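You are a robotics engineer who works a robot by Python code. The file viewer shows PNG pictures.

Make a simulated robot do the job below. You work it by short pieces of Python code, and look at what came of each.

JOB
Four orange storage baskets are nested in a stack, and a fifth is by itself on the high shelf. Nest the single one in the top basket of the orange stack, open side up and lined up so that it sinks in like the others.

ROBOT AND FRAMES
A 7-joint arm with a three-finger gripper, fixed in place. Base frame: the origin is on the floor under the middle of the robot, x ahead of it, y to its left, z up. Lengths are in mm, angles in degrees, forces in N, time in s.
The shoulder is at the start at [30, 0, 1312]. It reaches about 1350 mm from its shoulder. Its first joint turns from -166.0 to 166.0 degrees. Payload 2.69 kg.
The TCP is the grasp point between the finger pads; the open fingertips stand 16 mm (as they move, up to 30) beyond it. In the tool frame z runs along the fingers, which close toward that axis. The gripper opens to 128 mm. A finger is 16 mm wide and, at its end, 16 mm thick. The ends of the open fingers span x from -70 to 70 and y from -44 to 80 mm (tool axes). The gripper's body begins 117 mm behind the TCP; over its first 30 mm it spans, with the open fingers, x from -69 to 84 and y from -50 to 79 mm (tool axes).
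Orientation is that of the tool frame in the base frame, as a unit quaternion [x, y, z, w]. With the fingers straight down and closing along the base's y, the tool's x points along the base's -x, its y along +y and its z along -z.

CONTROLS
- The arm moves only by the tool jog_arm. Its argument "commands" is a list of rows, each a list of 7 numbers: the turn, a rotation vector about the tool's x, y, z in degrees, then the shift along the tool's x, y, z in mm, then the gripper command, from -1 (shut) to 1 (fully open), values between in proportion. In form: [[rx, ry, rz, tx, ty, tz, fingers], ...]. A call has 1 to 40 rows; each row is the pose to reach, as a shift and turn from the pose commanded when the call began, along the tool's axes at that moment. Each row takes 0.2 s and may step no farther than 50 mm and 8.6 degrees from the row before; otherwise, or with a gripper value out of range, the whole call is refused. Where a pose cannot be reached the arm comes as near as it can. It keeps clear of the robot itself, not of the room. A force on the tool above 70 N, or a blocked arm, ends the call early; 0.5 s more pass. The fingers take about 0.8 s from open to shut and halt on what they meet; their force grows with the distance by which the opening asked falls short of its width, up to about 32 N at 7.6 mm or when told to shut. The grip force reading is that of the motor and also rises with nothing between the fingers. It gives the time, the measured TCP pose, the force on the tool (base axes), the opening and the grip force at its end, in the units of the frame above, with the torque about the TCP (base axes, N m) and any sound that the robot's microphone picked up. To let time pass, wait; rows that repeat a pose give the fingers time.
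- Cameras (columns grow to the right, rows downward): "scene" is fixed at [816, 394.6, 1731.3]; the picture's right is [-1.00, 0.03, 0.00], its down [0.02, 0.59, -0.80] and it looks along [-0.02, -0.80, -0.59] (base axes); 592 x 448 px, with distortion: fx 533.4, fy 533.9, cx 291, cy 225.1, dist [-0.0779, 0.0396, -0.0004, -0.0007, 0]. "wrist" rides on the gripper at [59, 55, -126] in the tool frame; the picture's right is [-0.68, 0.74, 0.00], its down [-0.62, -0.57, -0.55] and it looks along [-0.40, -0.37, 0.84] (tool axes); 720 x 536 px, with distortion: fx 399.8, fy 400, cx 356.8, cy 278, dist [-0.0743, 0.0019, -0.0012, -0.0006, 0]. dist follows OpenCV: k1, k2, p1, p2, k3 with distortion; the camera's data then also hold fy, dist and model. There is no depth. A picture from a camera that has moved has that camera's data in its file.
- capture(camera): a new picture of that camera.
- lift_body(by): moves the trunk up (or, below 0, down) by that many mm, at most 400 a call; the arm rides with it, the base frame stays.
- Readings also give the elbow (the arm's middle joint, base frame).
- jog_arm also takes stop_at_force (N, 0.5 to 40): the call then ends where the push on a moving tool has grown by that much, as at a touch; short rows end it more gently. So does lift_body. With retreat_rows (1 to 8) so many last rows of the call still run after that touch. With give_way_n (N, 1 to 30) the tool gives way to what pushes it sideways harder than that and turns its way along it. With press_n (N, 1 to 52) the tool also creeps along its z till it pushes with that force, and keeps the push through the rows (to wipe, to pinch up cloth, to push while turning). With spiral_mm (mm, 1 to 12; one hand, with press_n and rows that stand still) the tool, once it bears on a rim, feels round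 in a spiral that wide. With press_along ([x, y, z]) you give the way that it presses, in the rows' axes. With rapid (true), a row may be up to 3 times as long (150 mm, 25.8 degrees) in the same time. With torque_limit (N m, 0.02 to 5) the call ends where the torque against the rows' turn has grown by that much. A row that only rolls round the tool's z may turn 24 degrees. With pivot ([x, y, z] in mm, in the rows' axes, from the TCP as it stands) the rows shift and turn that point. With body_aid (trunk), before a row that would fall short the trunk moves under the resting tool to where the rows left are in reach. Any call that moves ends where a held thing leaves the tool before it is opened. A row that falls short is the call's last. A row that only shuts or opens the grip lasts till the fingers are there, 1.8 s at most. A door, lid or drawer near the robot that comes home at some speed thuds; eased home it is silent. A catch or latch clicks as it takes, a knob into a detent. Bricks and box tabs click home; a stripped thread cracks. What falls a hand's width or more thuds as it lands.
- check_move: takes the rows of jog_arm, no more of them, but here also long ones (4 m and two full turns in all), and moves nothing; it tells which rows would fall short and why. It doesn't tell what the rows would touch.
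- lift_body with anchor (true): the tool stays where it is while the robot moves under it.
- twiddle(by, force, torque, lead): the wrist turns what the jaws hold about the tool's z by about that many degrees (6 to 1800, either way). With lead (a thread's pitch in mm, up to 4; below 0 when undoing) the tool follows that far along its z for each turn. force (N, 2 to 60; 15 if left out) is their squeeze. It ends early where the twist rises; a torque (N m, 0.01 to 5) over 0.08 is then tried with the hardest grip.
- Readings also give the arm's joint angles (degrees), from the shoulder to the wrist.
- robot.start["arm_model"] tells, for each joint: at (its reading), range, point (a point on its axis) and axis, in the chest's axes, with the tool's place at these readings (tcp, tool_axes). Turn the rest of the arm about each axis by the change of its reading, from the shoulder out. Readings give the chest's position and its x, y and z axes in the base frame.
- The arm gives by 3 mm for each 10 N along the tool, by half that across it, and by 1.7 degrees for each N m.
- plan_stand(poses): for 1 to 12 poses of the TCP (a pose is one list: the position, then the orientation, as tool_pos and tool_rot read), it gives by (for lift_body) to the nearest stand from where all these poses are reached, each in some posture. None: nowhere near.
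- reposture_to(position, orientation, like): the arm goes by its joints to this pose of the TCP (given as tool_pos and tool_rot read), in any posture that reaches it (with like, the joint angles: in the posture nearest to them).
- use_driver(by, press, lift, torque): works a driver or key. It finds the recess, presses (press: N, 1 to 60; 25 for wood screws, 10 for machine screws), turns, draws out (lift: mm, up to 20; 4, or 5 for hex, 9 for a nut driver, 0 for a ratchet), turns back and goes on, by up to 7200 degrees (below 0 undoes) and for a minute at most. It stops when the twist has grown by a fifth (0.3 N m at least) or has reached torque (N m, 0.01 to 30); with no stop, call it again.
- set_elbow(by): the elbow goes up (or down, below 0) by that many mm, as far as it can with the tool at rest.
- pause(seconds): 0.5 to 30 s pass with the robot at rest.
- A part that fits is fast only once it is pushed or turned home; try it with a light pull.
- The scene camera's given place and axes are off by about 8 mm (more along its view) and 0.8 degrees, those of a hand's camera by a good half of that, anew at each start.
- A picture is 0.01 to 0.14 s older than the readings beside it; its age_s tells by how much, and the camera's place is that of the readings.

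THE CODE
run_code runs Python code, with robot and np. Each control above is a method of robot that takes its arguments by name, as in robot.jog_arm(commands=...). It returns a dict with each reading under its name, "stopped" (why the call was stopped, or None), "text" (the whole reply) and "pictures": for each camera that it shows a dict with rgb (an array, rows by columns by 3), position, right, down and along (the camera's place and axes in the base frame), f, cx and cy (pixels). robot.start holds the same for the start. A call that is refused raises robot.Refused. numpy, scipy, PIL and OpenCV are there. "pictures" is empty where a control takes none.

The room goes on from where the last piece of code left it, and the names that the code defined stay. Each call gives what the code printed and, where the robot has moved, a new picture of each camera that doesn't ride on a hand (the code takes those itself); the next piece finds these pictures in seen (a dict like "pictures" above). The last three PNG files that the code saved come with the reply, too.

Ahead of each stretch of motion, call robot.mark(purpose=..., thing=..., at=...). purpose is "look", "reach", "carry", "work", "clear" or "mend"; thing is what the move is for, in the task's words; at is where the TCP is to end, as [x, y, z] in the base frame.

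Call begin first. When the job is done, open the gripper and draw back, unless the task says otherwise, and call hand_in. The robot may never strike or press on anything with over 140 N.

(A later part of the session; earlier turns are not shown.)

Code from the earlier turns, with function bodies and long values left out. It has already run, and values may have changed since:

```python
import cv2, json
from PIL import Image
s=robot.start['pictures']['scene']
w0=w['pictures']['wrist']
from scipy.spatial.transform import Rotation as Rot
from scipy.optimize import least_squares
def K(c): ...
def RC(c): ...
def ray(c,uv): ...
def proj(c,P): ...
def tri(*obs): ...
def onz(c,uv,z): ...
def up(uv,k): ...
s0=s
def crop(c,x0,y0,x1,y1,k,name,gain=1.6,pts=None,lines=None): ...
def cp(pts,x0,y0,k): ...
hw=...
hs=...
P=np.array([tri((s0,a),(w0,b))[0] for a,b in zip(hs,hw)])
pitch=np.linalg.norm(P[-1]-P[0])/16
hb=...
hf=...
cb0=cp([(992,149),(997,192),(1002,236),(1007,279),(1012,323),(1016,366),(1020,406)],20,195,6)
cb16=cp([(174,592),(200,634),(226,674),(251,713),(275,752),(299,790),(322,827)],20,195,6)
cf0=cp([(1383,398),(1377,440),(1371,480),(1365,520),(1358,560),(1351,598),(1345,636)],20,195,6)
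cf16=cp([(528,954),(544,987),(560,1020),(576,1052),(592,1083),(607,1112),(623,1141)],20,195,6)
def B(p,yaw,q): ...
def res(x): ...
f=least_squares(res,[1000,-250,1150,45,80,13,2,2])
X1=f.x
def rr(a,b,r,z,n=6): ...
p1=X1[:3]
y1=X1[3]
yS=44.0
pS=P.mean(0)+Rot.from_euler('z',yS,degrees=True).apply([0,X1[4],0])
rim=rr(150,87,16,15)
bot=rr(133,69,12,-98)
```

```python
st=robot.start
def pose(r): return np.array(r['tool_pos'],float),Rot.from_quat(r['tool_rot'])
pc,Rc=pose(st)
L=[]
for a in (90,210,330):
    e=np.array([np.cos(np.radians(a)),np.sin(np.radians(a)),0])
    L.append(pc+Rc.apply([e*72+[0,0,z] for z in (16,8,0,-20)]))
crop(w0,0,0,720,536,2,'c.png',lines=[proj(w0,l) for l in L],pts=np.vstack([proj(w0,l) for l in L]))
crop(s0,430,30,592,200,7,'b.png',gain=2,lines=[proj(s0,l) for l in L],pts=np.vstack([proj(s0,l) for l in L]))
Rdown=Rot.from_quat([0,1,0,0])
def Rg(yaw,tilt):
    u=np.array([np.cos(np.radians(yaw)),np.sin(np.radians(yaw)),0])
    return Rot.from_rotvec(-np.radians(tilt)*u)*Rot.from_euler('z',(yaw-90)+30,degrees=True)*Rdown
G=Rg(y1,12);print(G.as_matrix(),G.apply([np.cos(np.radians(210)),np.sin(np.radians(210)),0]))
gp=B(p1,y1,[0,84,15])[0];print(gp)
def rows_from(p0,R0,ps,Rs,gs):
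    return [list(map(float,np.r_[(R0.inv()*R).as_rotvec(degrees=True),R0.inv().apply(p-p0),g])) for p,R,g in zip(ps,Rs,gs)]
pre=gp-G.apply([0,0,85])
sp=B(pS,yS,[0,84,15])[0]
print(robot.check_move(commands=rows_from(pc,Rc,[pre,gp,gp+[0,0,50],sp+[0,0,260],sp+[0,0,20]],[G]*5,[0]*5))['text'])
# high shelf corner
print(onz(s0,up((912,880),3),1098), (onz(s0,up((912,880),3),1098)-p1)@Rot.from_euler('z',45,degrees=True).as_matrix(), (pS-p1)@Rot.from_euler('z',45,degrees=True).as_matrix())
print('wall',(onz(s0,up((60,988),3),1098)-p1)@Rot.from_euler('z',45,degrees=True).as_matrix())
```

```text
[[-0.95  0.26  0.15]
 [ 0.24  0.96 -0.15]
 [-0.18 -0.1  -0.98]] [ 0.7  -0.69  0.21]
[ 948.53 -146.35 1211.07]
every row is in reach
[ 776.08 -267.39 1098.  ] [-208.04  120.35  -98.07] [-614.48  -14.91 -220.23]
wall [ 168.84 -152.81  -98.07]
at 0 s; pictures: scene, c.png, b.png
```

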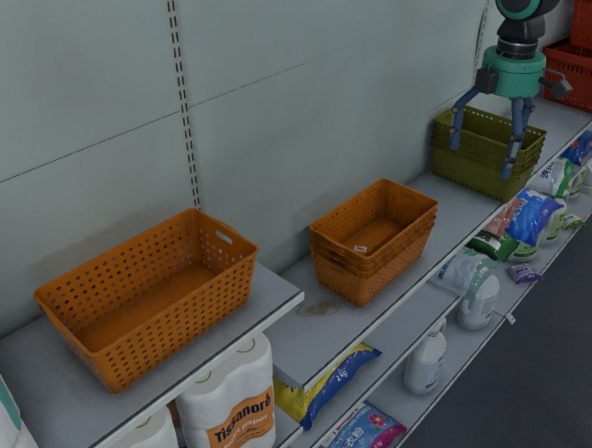

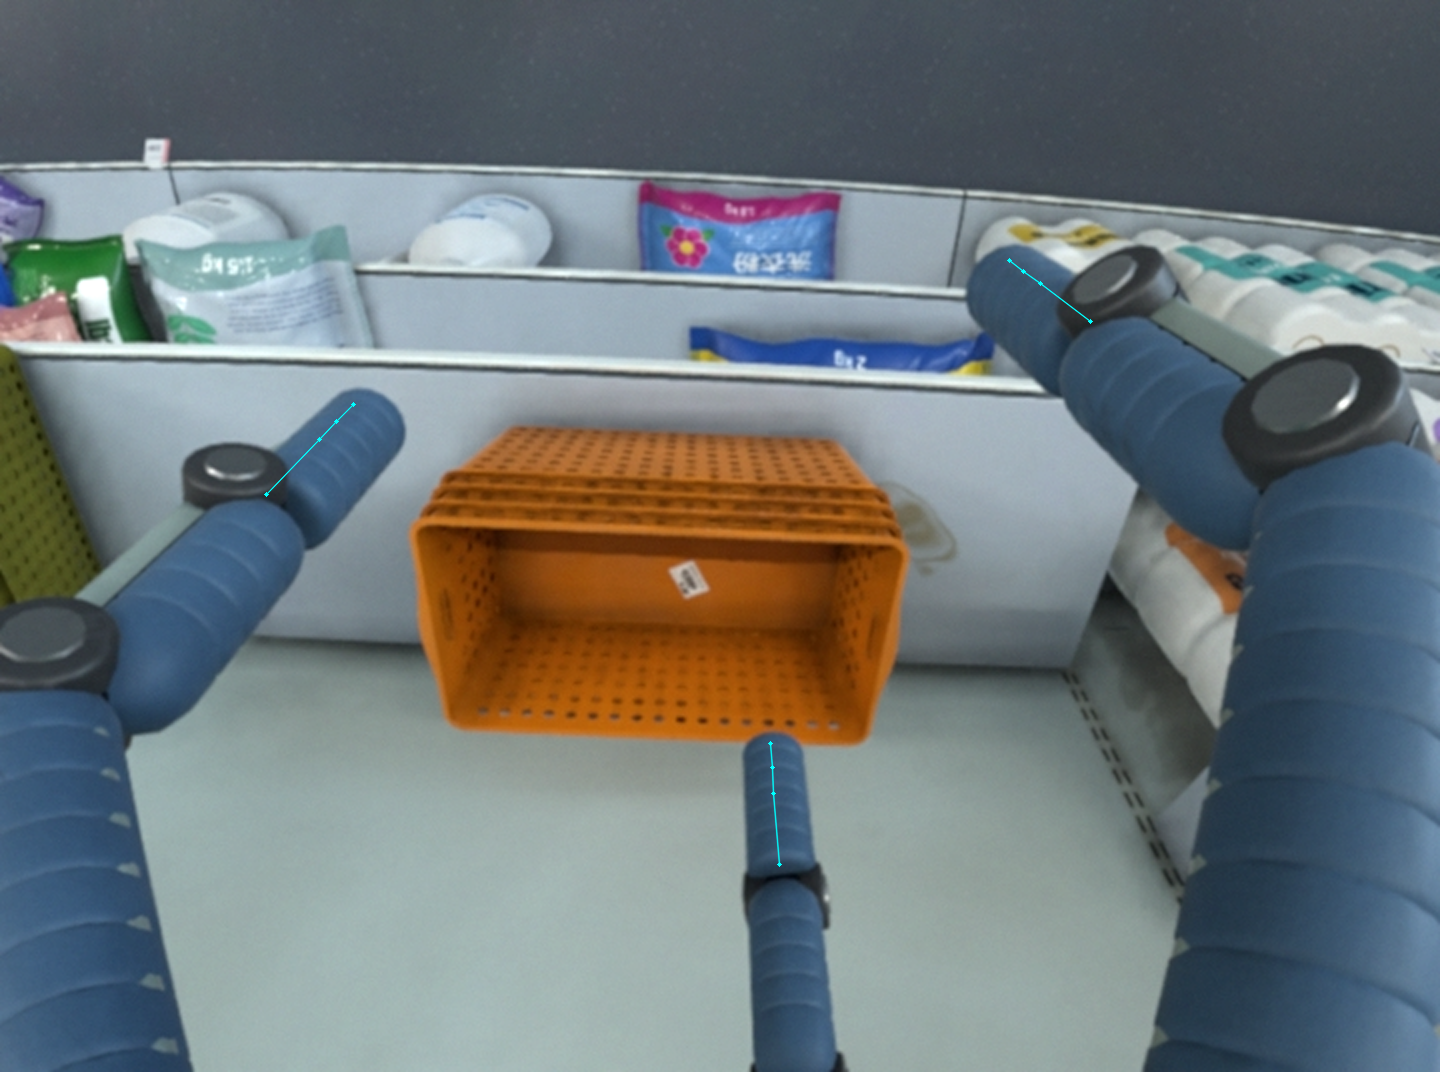

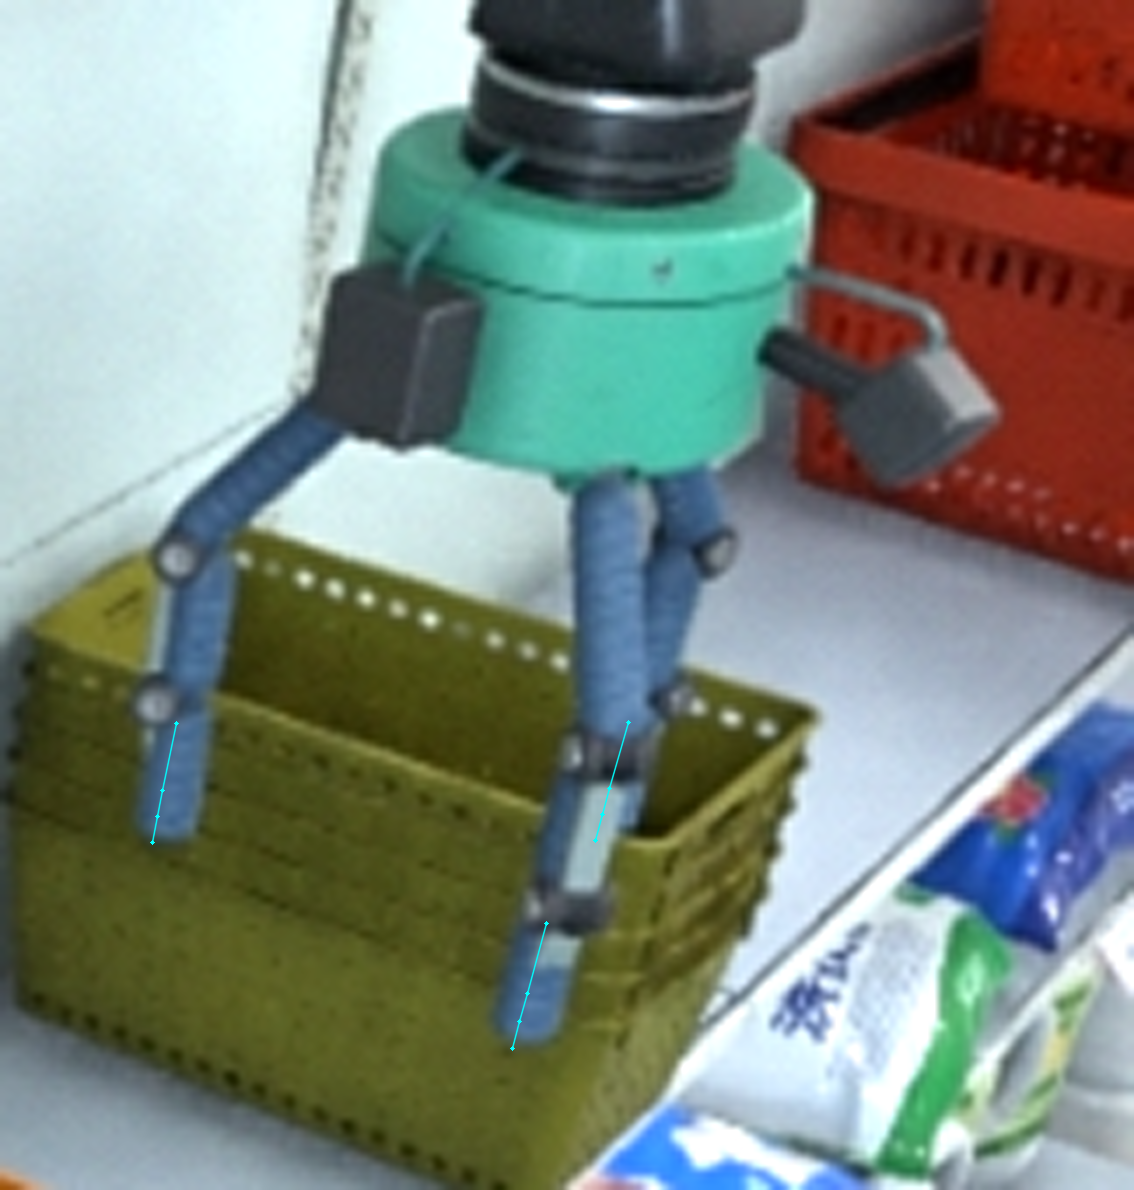

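```python
from scipy.spatial.transform import Slerp
from scipy.interpolate import CubicSpline, BSpline
cmd={'p':pc.copy(),'R':Rc,'g':1.0}
def gcmd(mm): return 2*mm/128-1
def path(ctrl,n,ease=True):
    ctrl=np.array(ctrl,float);k=min(2,len(ctrl)-1)
    kn=np.r_[[0]*k,np.linspace(0,1,len(ctrl)-k+1),[1]*k]
    c=BSpline(kn,ctrl,k)(np.linspace(0,1,500))
    s_=np.r_[0,np.cumsum(np.linalg.norm(np.diff(c,axis=0),axis=1))]
    t=np.arange(1,n+1)/n; e=t*t*(3-2*t) if ease else t
    if s_[-1]<1e-6: return np.tile(ctrl[-1],(n,1)),e
    return np.array([np.interp(e*s_[-1],s_,c[:,i]) for i in range(3)]).T,e
def go(via,R=None,g=None,n=10,ease=True,check=False,**kw):
    R=cmd['R'] if R is None else R; g=cmd['g'] if g is None else g
    ps,e=path([cmd['p']]+list(via),n,ease)
    Rs=Slerp([0,1],Rot.concatenate([cmd['R'],R]))(np.clip(e,0,1))
    rows=rows_from(cmd['p'],cmd['R'],ps,Rs,np.clip(cmd['g']+(g-cmd['g'])*e,-1,1))
    if check: print(robot.check_move(commands=rows)['text']); return ps
    r=robot.jog_arm(commands=rows,**kw)
    if r['stopped']: cmd['p'],cmd['R']=pose(r)
    else: cmd['p'],cmd['R']=ps[-1],R
    cmd['g']=g
    print(r['text']); p,Rm=pose(r); print('err',p-ps[-1],(Rm*R.inv()).as_rotvec(degrees=True))
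    return r
robot.mark(purpose='reach',thing='single orange basket',at=[float(v) for v in pre])
r=go([(pc+pre)/2+[-15,25,45],pre],R=G,g=gcmd(50),n=21)
w1=robot.capture(camera='wrist')['pictures']['wrist']; s1=robot.capture(camera='scene')['pictures']['scene']; r1=r
crop(w1,0,0,720,536,2,'c.png',lines=[proj(w1,B(p1,y1,rim))])
```

```text
time: 4.6
tool_pos: [937.4, -132.9, 1292.5]
tool_rot: [0.129, 0.986, -0.063, 0.079]
contact_force: [0.6, 0.1, -0.4]
moment: [0.0, 0.02, 0.03]
finger_gap: 50.4
grasp_force: 0.0
joint angles: [6.1, 32.9, 13.1, 64.3, -8.5, 60.8, 12.3]
elbow: [405.9, -40.9, 1701.6]
joints allow a turn about the tool's z of: [160.0, -180.0]
trunk travel left (down, up): [-259.0, 91.0]
chest position: [-0.5, -0.3, 1311.5]
chest axes: [[1.0, 0.0003, -0.0001], [-0.0003, 1.0, 0.0], [0.0001, 0.0, 1.0]]
err [ 1.45  1.04 -1.71] [ 0.12  0.44 -0.28]
at 5 s; pictures: scene, c.png
```

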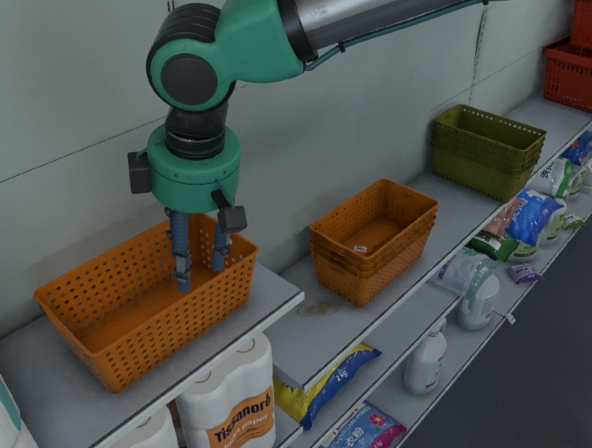

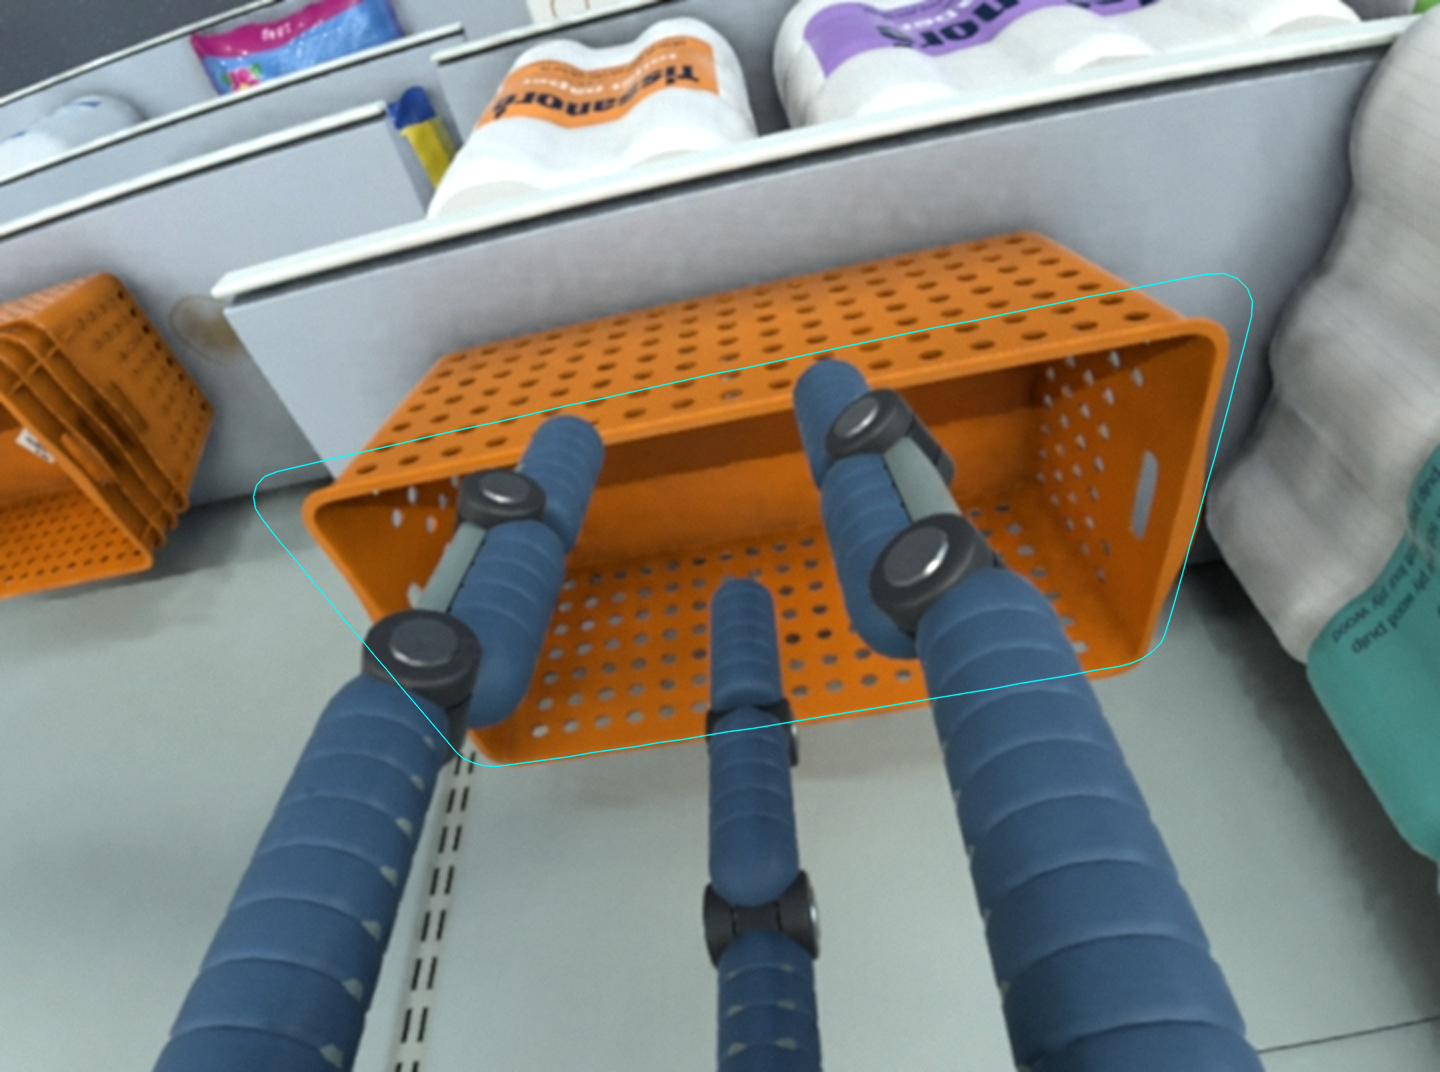

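```python
crop(w1,140,100,400,300,6,'a.png',gain=1.8)
crop(w1,370,100,630,300,6,'b.png',gain=1.8)
crop(w1,220,240,600,400,4,'c.png',gain=1.8)
print(w1['position'],w1['age_s'])
```

```text
[ 876.3  -48.5 1402. ] 0.099
at 5 s; pictures: a.png, b.png, c.png
```

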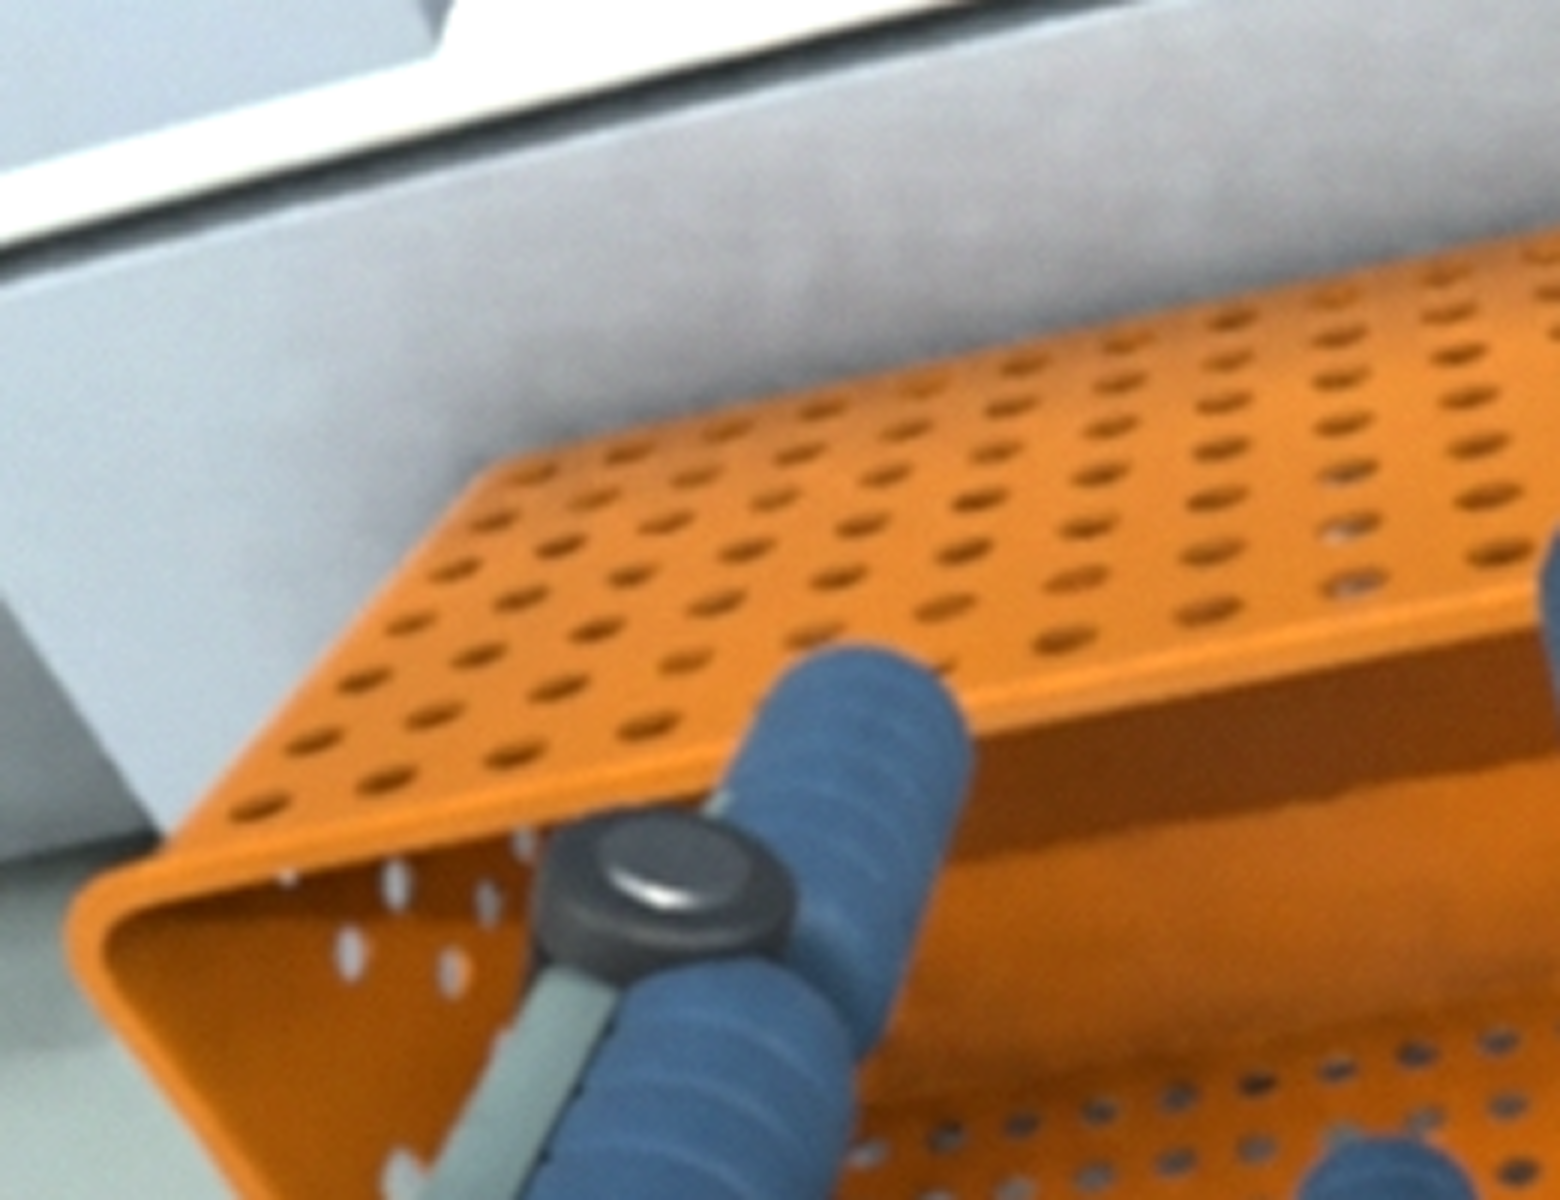

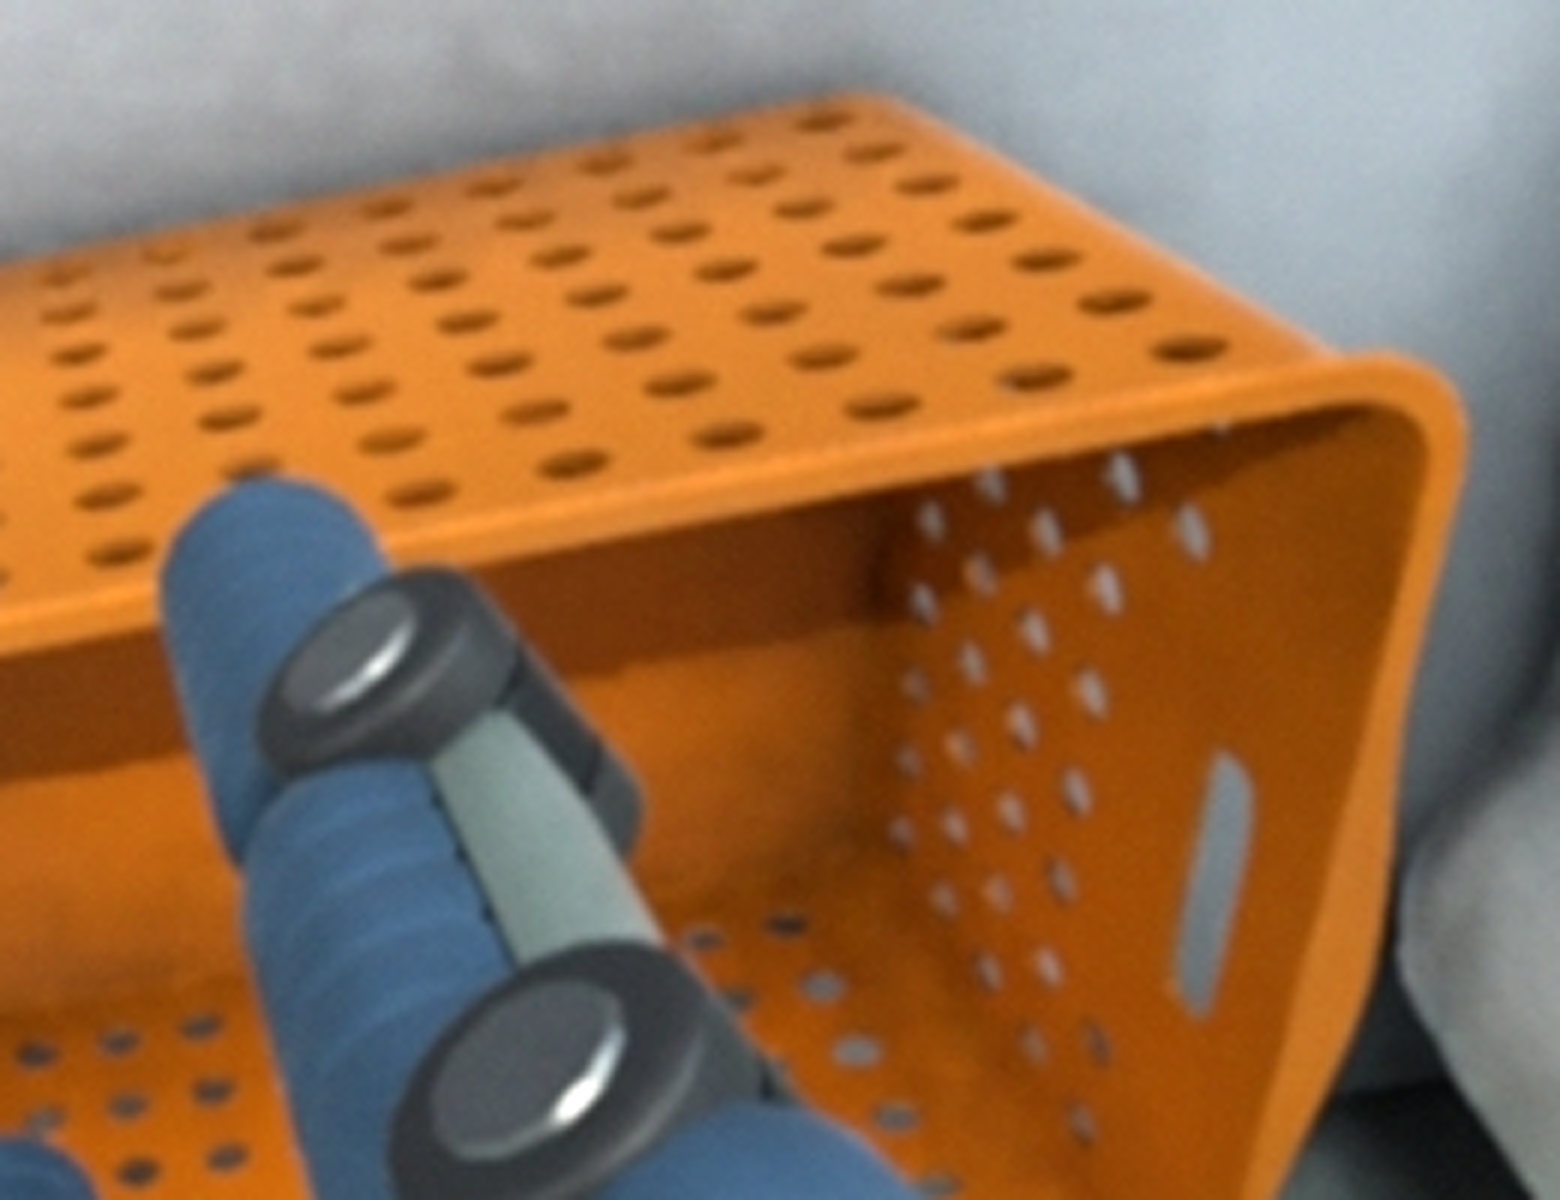

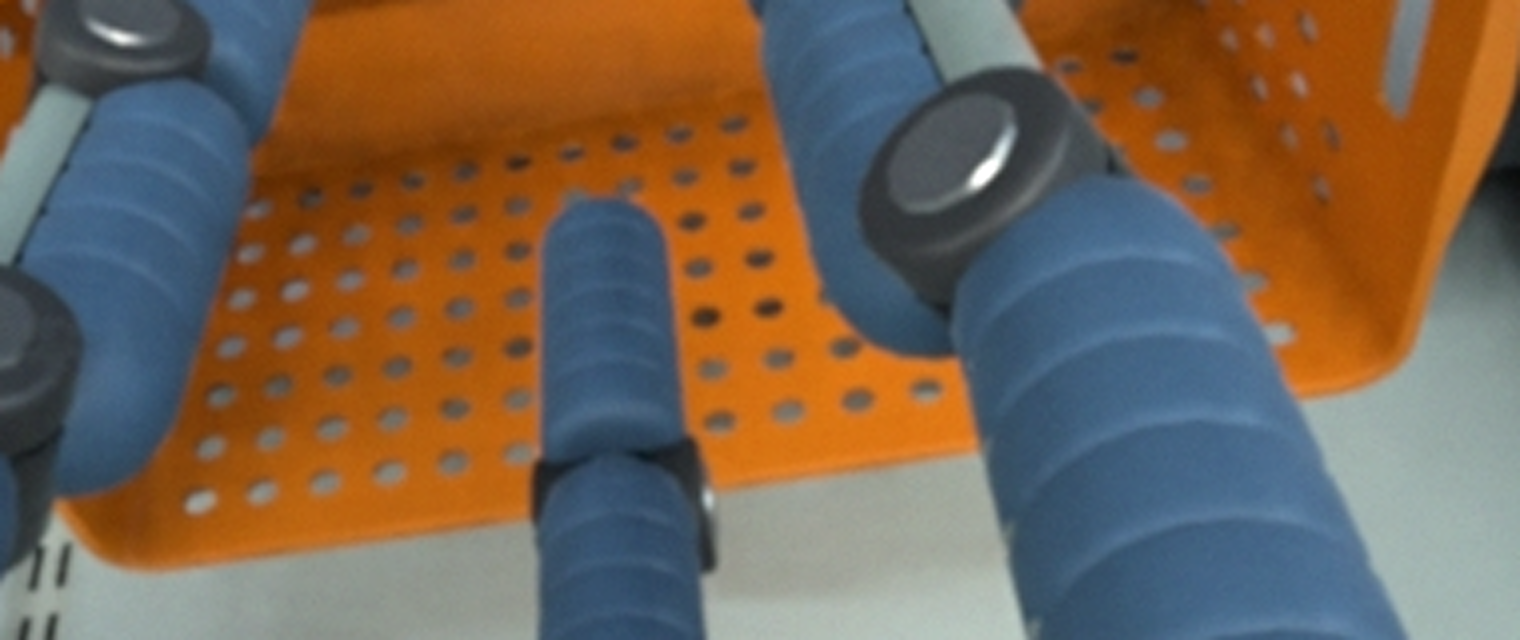

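```python
from scipy.ndimage import map_coordinates, gaussian_filter1d
def H(lst,side,x0,y0,k): 
    a=np.array(lst,float); return np.c_[a[:,:2],np.full(len(a),side),cp(a[:,2:],x0,y0,k)]
Hw1=np.vstack([H([(0,0,260,808),(1,0,386,781),(2,0,515,754),(3,0,649,726),(6,0,1064,640),(7,0,1208,611),(8,0,1353,583),(9,0,1500,553),(0,1,314,741),(0,2,364,681),(0,3,410,623),(0,4,455,570),(0,5,495,521),(0,6,534,474),(8,1,1350,525),(8,2,1347,472),(8,3,1343,423),(8,4,1340,378),(8,5,1337,336),(8,6,1333,298)],1,140,100,6),
H([(11,0,421,493),(12,0,573,464),(13,0,727,435),(14,0,882,406),(15,0,1036,378),(16,0,1189,349),(16,1,1115,302),(16,2,1047,260),(16,3,985,220),(16,4,927,184),(16,5,873,152),(16,6,823,122)],1,370,100,6),
H([(0,0,200,502),(1,0,262,492),(2,0,325,483),(3,0,389,473),(4,0,453,463),(5,0,519,453),(8,0,720,421),(9,0,788,410),(10,0,857,399),(11,0,926,389),(16,0,1280,334),(0,1,210,447),(0,2,221,395),(0,3,231,346),(0,4,241,299),(0,5,249,252),(0,6,258,208),(16,3,1197,185),(16,4,1171,140),(16,5,1148,97),(16,6,1125,56),(9,1,778,358),(9,2,768,307),(9,3,759,258),(9,4,751,211),(9,5,742,167),(9,6,734,124)],-1,220,240,4)])
I=np.arange(17);J=np.arange(7)
Hs0=np.vstack([np.c_[I,0*I,-1+0*I,hb],np.c_[I,0*I,1+0*I,hf],np.c_[0*J,J,-1+0*J,cb0],np.c_[16+0*J,J,-1+0*J,cb16],np.c_[0*J,J,1+0*J,cf0],np.c_[16+0*J,J,1+0*J,cf16]])
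HSs=np.c_[I,0*I,-1+0*I,hs];HSw=np.c_[I,0*I,-1+0*I,hw]
def hole(Hh,sh):
    pit,hv,dz,dv,du=sh[:5];i,j,sd=Hh[:,0],Hh[:,1],Hh[:,2]
    return np.c_[(i-8)/8*(8*pit-du*j),sd*(hv-dv*j),-dz*j]
def adj(c,d):
    M=RC(c);c2=dict(c);c2['position']=c['position']+M@d[:3]
    M2=M@Rot.from_rotvec(d[3:6],degrees=True).as_matrix();c2['right'],c2['down'],c2['along']=M2.T;return c2
def snap(c,pts,chroma=True,w=2.0):
    im=c['rgb'].astype(float);ch=im[...,0]-im[...,2] if chroma else im.mean(2)
    g=cv2.GaussianBlur(ch,(0,0),1.2);gy,gx=np.gradient(g);out=[]
    for p in pts:
        n=np.array([map_coordinates(gx,[[p[1]],[p[0]]],order=1)[0],map_coordinates(gy,[[p[1]],[p[0]]],order=1)[0]]);n/=np.linalg.norm(n);t=np.array([-n[1],n[0]])
        ss=np.arange(-5,5.01,.1)
        pr=np.mean([map_coordinates(ch,(p+a*t+ss[:,None]*n).T[::-1],order=3) for a in(-1,0,1)],0)
        d=gaussian_filter1d(pr,5,order=1);d[abs(ss)>w]=-1e9;out.append(p+ss[d.argmax()]*n)
    return np.array(out)
def dpoly(poly,pts):
    a=poly[:-1];d=poly[1:]-a;L=(d**2).sum(1)+1e-12
    v=pts[:,None]-a[None];t=np.clip((v*d).sum(2)/L,0,1);e=v-t[...,None]*d;D=np.linalg.norm(e,axis=2);k=D.argmin(1);n=np.arange(len(pts))
    return D[n,k]*np.sign(d[k,0]*e[n,k,1]-d[k,1]*e[n,k,0])
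# rim edge points: outer (far silhouettes) and inner (near side)
Ew0o=snap(w0,cp([(300,853),(600,866),(850,876),(1150,888),(77,370),(84,420),(158,795),(1322,425),(1316,460),(1234,820)],190,195,5))
Ew0i=snap(w0,cp([(160,338),(350,346),(500,353),(800,368),(1100,382),(1250,389)],190,195,5),False)
Es0o=snap(s0,cp([(200,432),(400,296),(600,166),(800,127),(1090,262),(710,100)],295,165,8))
Es0i=snap(s0,cp([(680,663),(850,528),(1050,370),(500,706)],295,165,8),False)
E1w1o=snap(w1,np.vstack([cp([(100,1005),(190,1125)],140,100,6),cp([(1460,480),(1430,600)],370,100,6),cp([(250,560),(450,532),(800,478),(930,457),(1330,393),(1425,310)],220,240,4)]))
E1w1i=snap(w1,np.vstack([cp([(200,895),(460,840),(1100,713),(1400,650)],140,100,6),cp([(600,548),(800,505),(1300,412)],370,100,6)]),False)
E1s0o=snap(s0,cp([(250,485),(550,325),(850,165),(1110,112),(1390,278)],20,195,6))
lab=[cp([(523,669)],295,165,8)[0],cp([(774,473)],190,195,5)[0]]
def res(x,verbose=False):
    ds,dw=x[:6],x[6:12];p,ya=x[12:15],x[15];q,yb=x[16:19],x[19];sh=x[20:25];a,b,zt,wd=x[25:29];lp=x[29:32]
    S=adj(s0,ds);W0=adj(w0,dw);W1=adj(w1,dw)
    ro=rr(a,b,15,zt-.5);ri=rr(a-wd,b-wd,10,zt-.3)
    r=[(proj(S,B(p,ya,hole(Hs0,sh)))-Hs0[:,3:]).ravel()/.4,(proj(W1,B(p,ya,hole(Hw1,sh)))-Hw1[:,3:]).ravel()/.5,
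       (proj(S,B(q,yb,hole(HSs,sh)))-HSs[:,3:]).ravel()/.4,(proj(W0,B(q,yb,hole(HSw,sh)))-HSw[:,3:]).ravel()/.4]
    for c,pp,yy,m,E in[(W0,q,yb,ro,Ew0o),(W0,q,yb,ri,Ew0i),(S,q,yb,ro,Es0o),(S,q,yb,ri,Es0i),(W1,p,ya,ro,E1w1o),(W1,p,ya,ri,E1w1i),(S,p,ya,ro,E1s0o)]:
        r.append(dpoly(proj(c,B(pp,yy,m)),E)/.5)
    r.append(np.r_[proj(S,lp)[0]-lab[0],proj(W0,lp)[0]-lab[1]]/.4)
    r.append(ds/np.array([6,6,10,.6,.6,.6]));r.append(dw/np.array([3,3,4,.35,.35,.35]))
    if verbose: print([round(float(np.sqrt(np.mean(k**2))),2) for k in r])
    return np.concatenate(r)
x0=np.r_[np.zeros(12),p1,y1,pS,yS,pitch,X1[4:],150,87,15,5,612,-655,880]
f=least_squares(res,x0,loss='soft_l1');X=f.x;res(X,True)
sd=np.sqrt(np.diag(np.linalg.inv(f.jac.T@f.jac)))
for n,sl in[('scene',slice(0,6)),('wrist',slice(6,12)),('single',slice(12,16)),('stack',slice(16,20)),('shape',slice(20,29)),('label',slice(29,32))]: print(n,X[sl],sd[sl])
def fingers(r,zs=(30,20,10,0,-10)):
    p,R=pose(r);return [p+R.apply([np.array([np.cos(np.radians(a)),np.sin(np.radians(a)),0])*(r['finger_gap']/2+8)+[0,0,z] for z in zs]) for a in(90,210,330)]
W1=adj(w1,X[6:12]);S1=adj(s1,X[:6]);S0=adj(s0,X[:6]);ro=rr(X[25],X[26],15,X[27])
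F=fingers(r1)
crop(W1,0,0,720,536,2,'c.png',lines=[proj(W1,B(X[12:15],X[15],ro)),proj(W1,B(X[16:19],X[19],ro))],pts=np.vstack([proj(W1,l) for l in F]))
crop(S1,140,190,270,310,9,'b.png',gain=2,pts=np.vstack([proj(S1,l) for l in F]))
crop(S0,430,30,592,200,7,'a.png',gain=2,pts=np.vstack([proj(S0,l) for l in fingers(st,(16,8,0,-20))]))
```

```text
[0.26, 0.31, 0.36, 0.21, 0.2, 0.2, 0.2, 0.76, 0.3, 0.19, 0.36, 0.2, 0.59, 0.52]
scene [-4.63  2.38 -4.84  0.12 -0.21  0.57] [4.06 3.02 4.51 0.08 0.12 0.1 ]
wrist [-1.81 -0.03 -1.3  -0.11 -0.27 -0.24] [3.33 2.71 3.74 0.08 0.1  0.1 ]
single [1024.12 -223.72 1181.2    44.91] [2.86 3.19 3.45 0.13]
stack [ 587.02 -661.95  965.17   44.8 ] [2.55 2.99 3.61 0.14]
shape [ 16.28  84.66  14.53   1.83   1.85 154.42  90.8   14.96   6.02] [0.04 0.26 0.06 0.03 0.03 0.63 1.08 0.78 1.57]
label [ 618.49 -668.29  866.75] [2.69 3.22 3.99]
at 5 s; pictures: c.png, b.png, a.png
```

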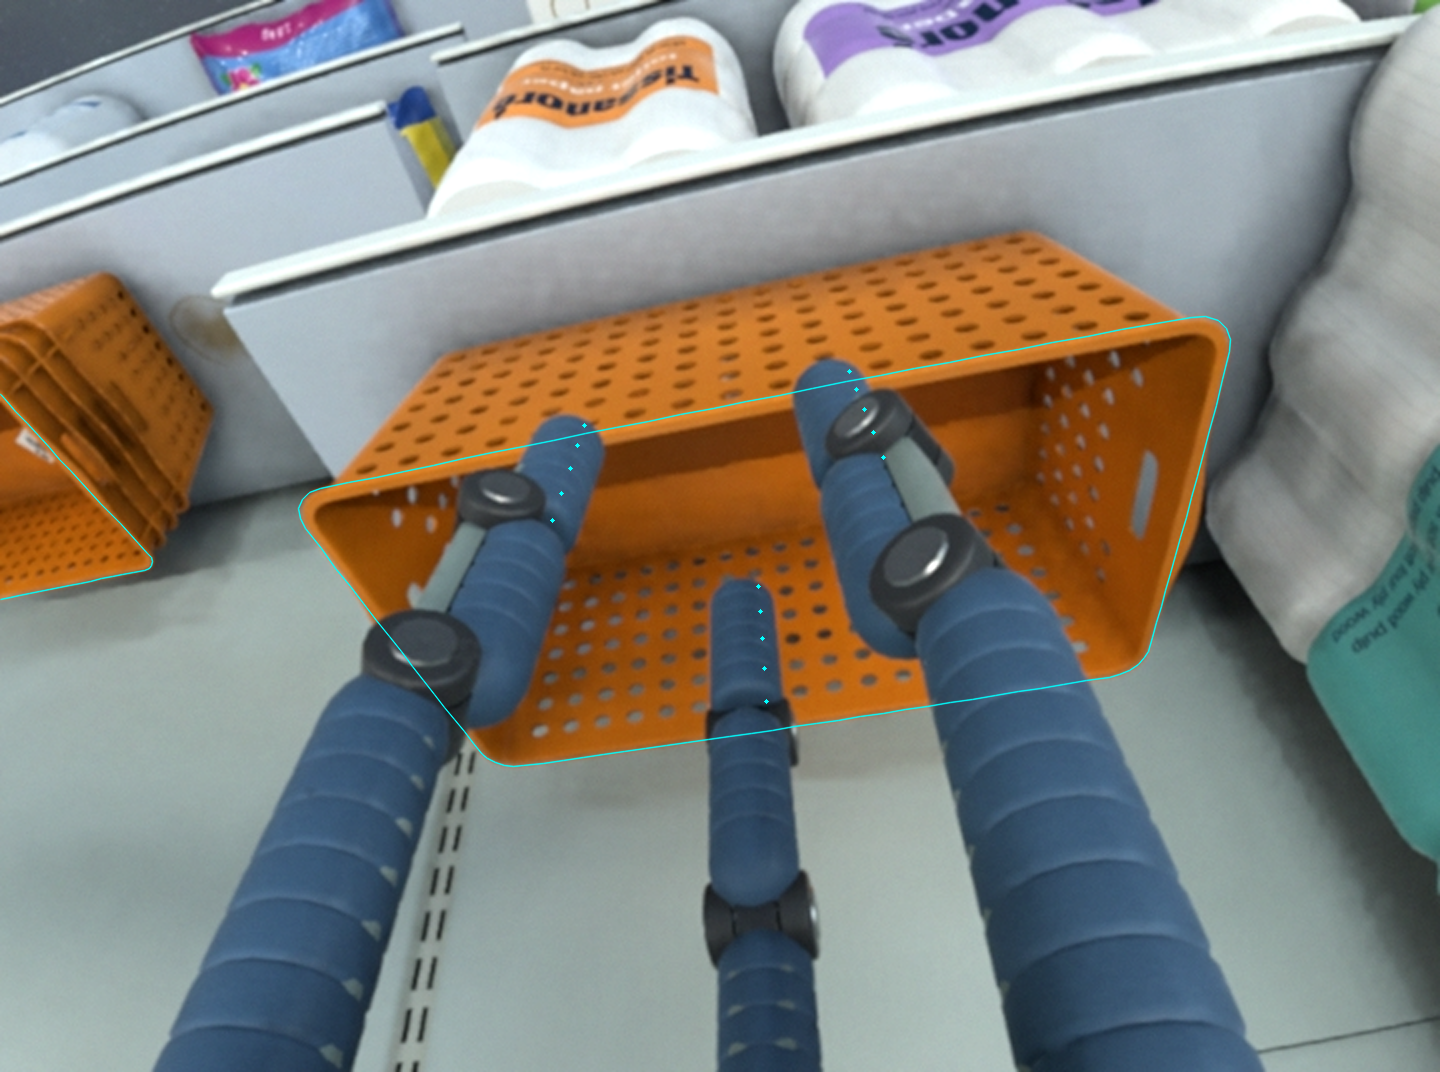

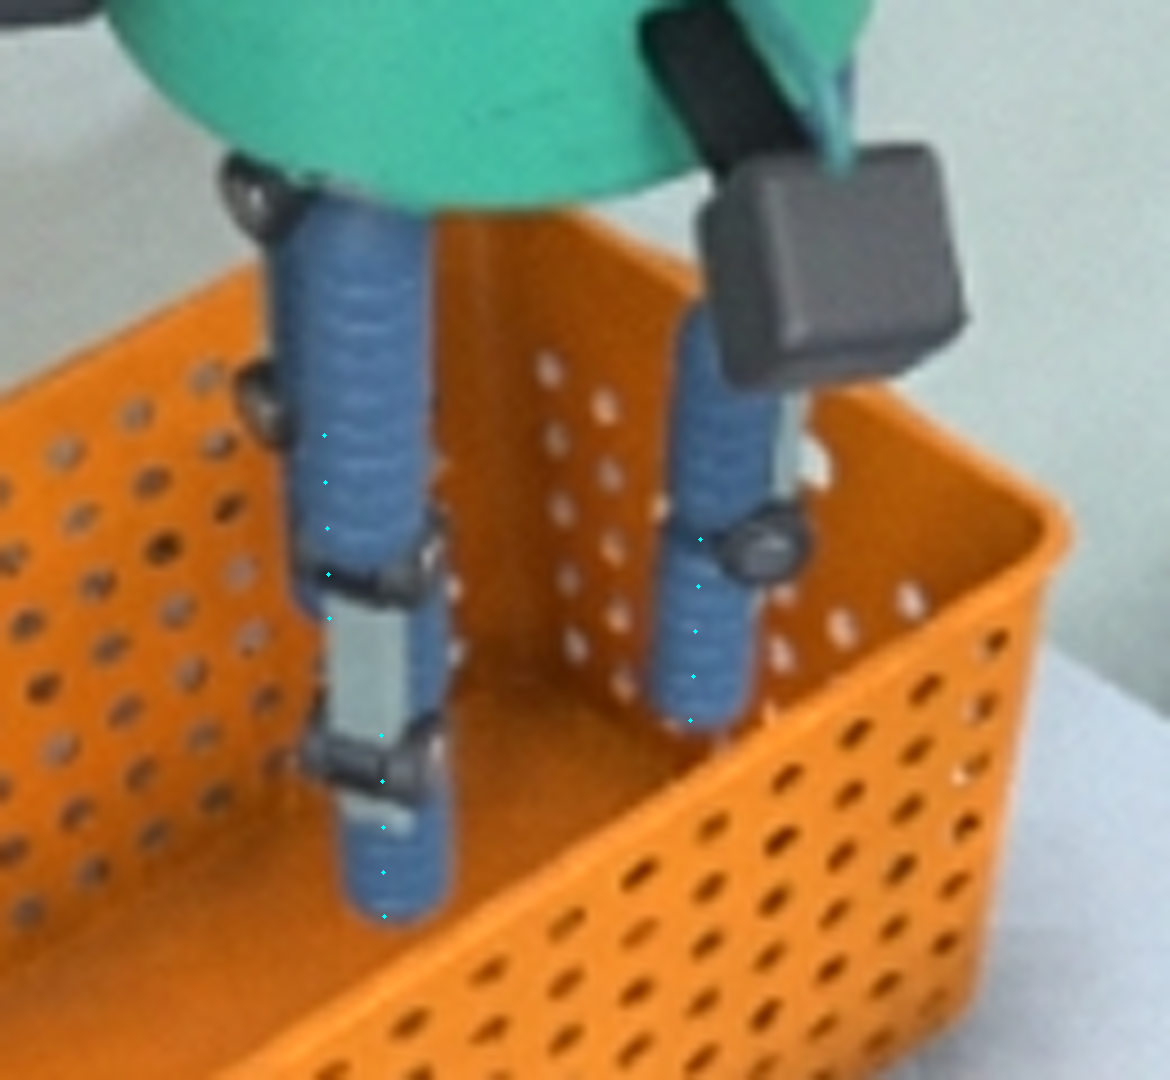

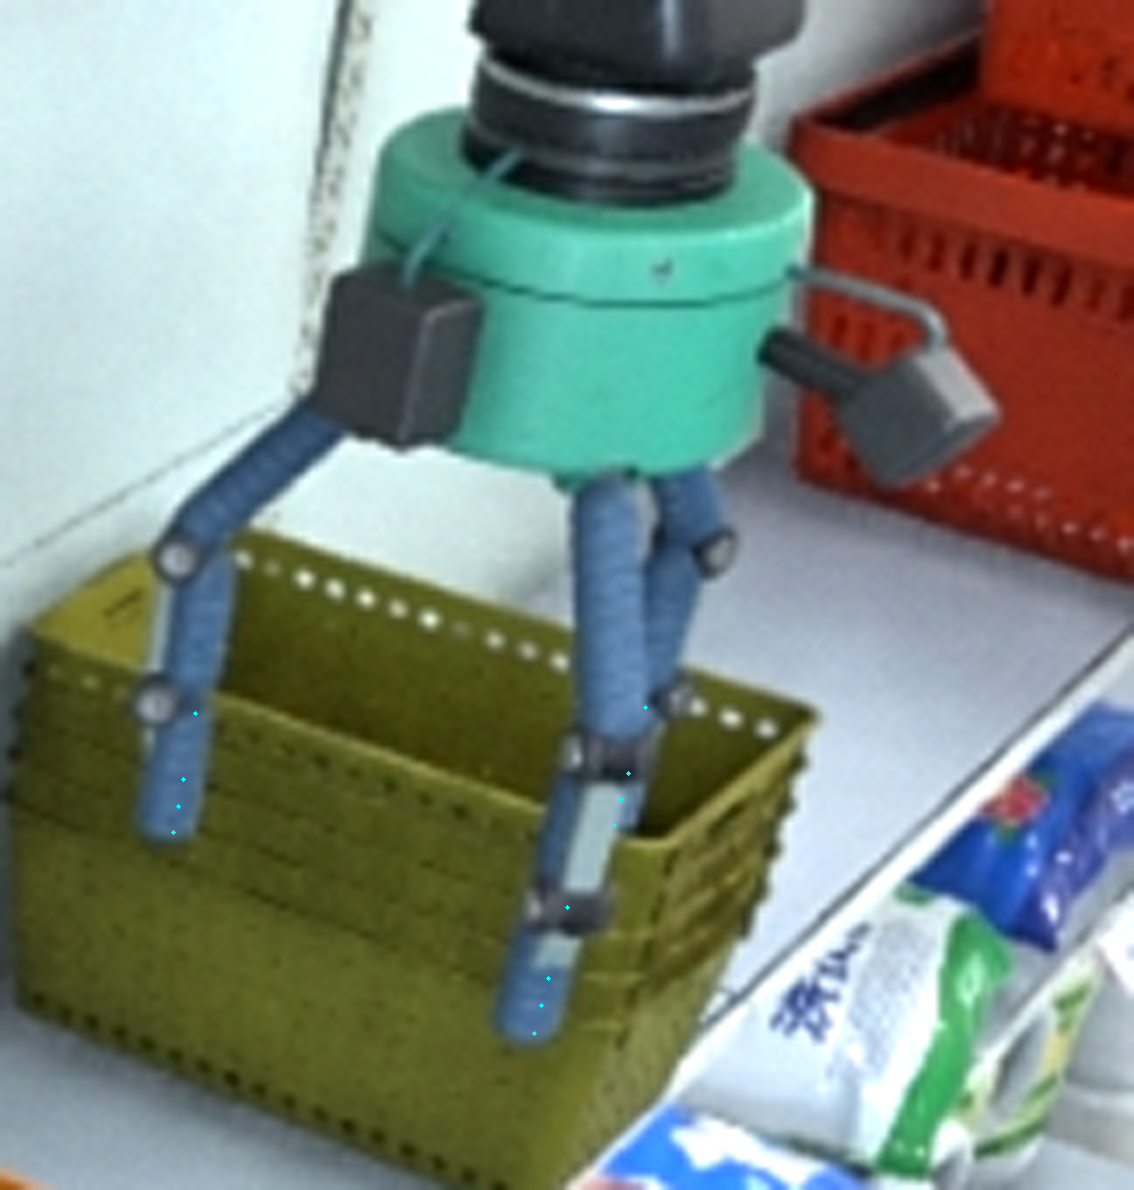

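```python
Fw1=cp([(829,395),(743,609),(565,452)],0,0,2);Fw0=cp([(1016,292),(774,763),(360,432)],0,0,2)
Fs1=cp([(396,872),(703,682)],140,190,9);Fs0=cp([(529,1014),(168,812)],430,30,7)
def res2(x,v=False):
    ds,dw=x[:6],x[6:12];z0,z1=x[32:34]
    f0=np.vstack(fingers(st,(z0,)));f1=np.vstack(fingers(r1,(z1,)))
    r=[(proj(adj(w1,dw),f1)-Fw1).ravel()/1.5,(proj(adj(w0,dw),f0)-Fw0).ravel()/2,(proj(adj(s0,ds),f1[[0,2]])-Fs1).ravel()/.8,(proj(adj(s0,ds),f0[:2])-Fs0).ravel()/.8,np.array([z0-10,z1-23.5])/1.5]
    if v: print(r)
    return np.concatenate([res(x[:32],v)]+r)
f=least_squares(res2,np.r_[X,10,23],loss='soft_l1');X=f.x;res2(X,True)
sd=np.sqrt(np.diag(np.linalg.inv(f.jac.T@f.jac)))
for n,sl in[('scene',slice(0,6)),('wrist',slice(6,12)),('single',slice(12,16)),('stack',slice(16,20)),('shape',slice(20,29)),('label',slice(29,34))]: print(n,X[sl],sd[sl])
```

```text
[array([ 1.75,  0.54,  0.49, -0.14,  1.18, -0.65]), array([-2.83, -0.22, -1.87, -0.26, -1.98, -0.61]), array([-0.42, -0.11, -0.72, -0.5 ]), array([-0.09, -0.78,  0.21, -0.16]), array([-0.12,  0.21])]
[0.27, 0.31, 0.36, 0.21, 0.19, 0.19, 0.2, 0.76, 0.31, 0.19, 0.34, 0.21, 0.74, 0.82]
scene [ -4.53   3.72 -12.02   0.1   -0.22   0.51] [1.64 1.46 1.54 0.08 0.1  0.07]
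wrist [ 1.34 -2.03 -6.   -0.11 -0.23 -0.27] [0.6  0.71 1.41 0.08 0.07 0.07]
single [1024.61 -218.3  1182.75   44.97] [0.6  0.87 1.41 0.08]
stack [ 586.79 -657.02  966.97   44.85] [0.76 0.86 1.56 0.11]
shape [ 16.31  84.82  14.57   1.83   1.85 154.75  90.95  15.02   5.97] [0.03 0.23 0.05 0.03 0.03 0.56 1.06 0.78 1.56]
label [ 618.26 -663.25  868.47    9.83   23.81] [1.14 1.43 2.24 1.17 1.18]
at 5 s; pictures: none, as the robot has not moved
```

```python
p1,y1=X[12:15].copy(),X[15];pS,yS=X[16:19].copy(),X[19];sh=X[20:25];dW=X[6:12].copy();dS=X[:6].copy();ro=rr(X[25],X[26],15,X[27])
G=Rg(y1,12);gp=B(p1,y1,[0,90.3,15.5])[0];print(gp)
robot.mark(purpose='reach',thing='single orange basket',at=[float(v) for v in gp])
r=go([gp-G.apply([0,0,70]),gp-G.apply([0,0,35]),gp],R=G,n=8)
r2=r
w2=robot.capture(camera='wrist')['pictures']['wrist']; s2=robot.capture(camera='scene')['pictures']['scene']
W2=adj(w2,dW)
crop(W2,0,0,720,536,2,'c.png',lines=[proj(W2,B(p1,y1,ro))],pts=proj(W2,pose(r)[0]))
crop(s2,100,200,270,350,7,'b.png',gain=2)
```

```text
[ 960.8  -154.41 1198.25]
time: 6.8
tool_pos: [959.9, -155.4, 1197.6]
tool_rot: [0.129, 0.986, -0.063, 0.08]
contact_force: [-0.4, 0.5, 0.7]
moment: [-0.03, -0.03, -0.04]
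finger_gap: 50.4
grasp_force: 0.0
joint angles: [7.3, 38.5, 15.2, 62.3, -8.7, 55.0, 11.9]
elbow: [445.0, -55.6, 1657.5]
joints allow a turn about the tool's z of: [160.0, -180.0]
trunk travel left (down, up): [-259.0, 91.0]
chest position: [-0.6, -0.2, 1311.5]
chest axes: [[1.0, 0.0003, 0.0], [-0.0003, 1.0, 0.0], [0.0, 0.0, 1.0]]
err [-0.9  -0.99 -0.65] [0.11 0.33 0.11]
at 7 s; pictures: scene, c.png, b.png
```

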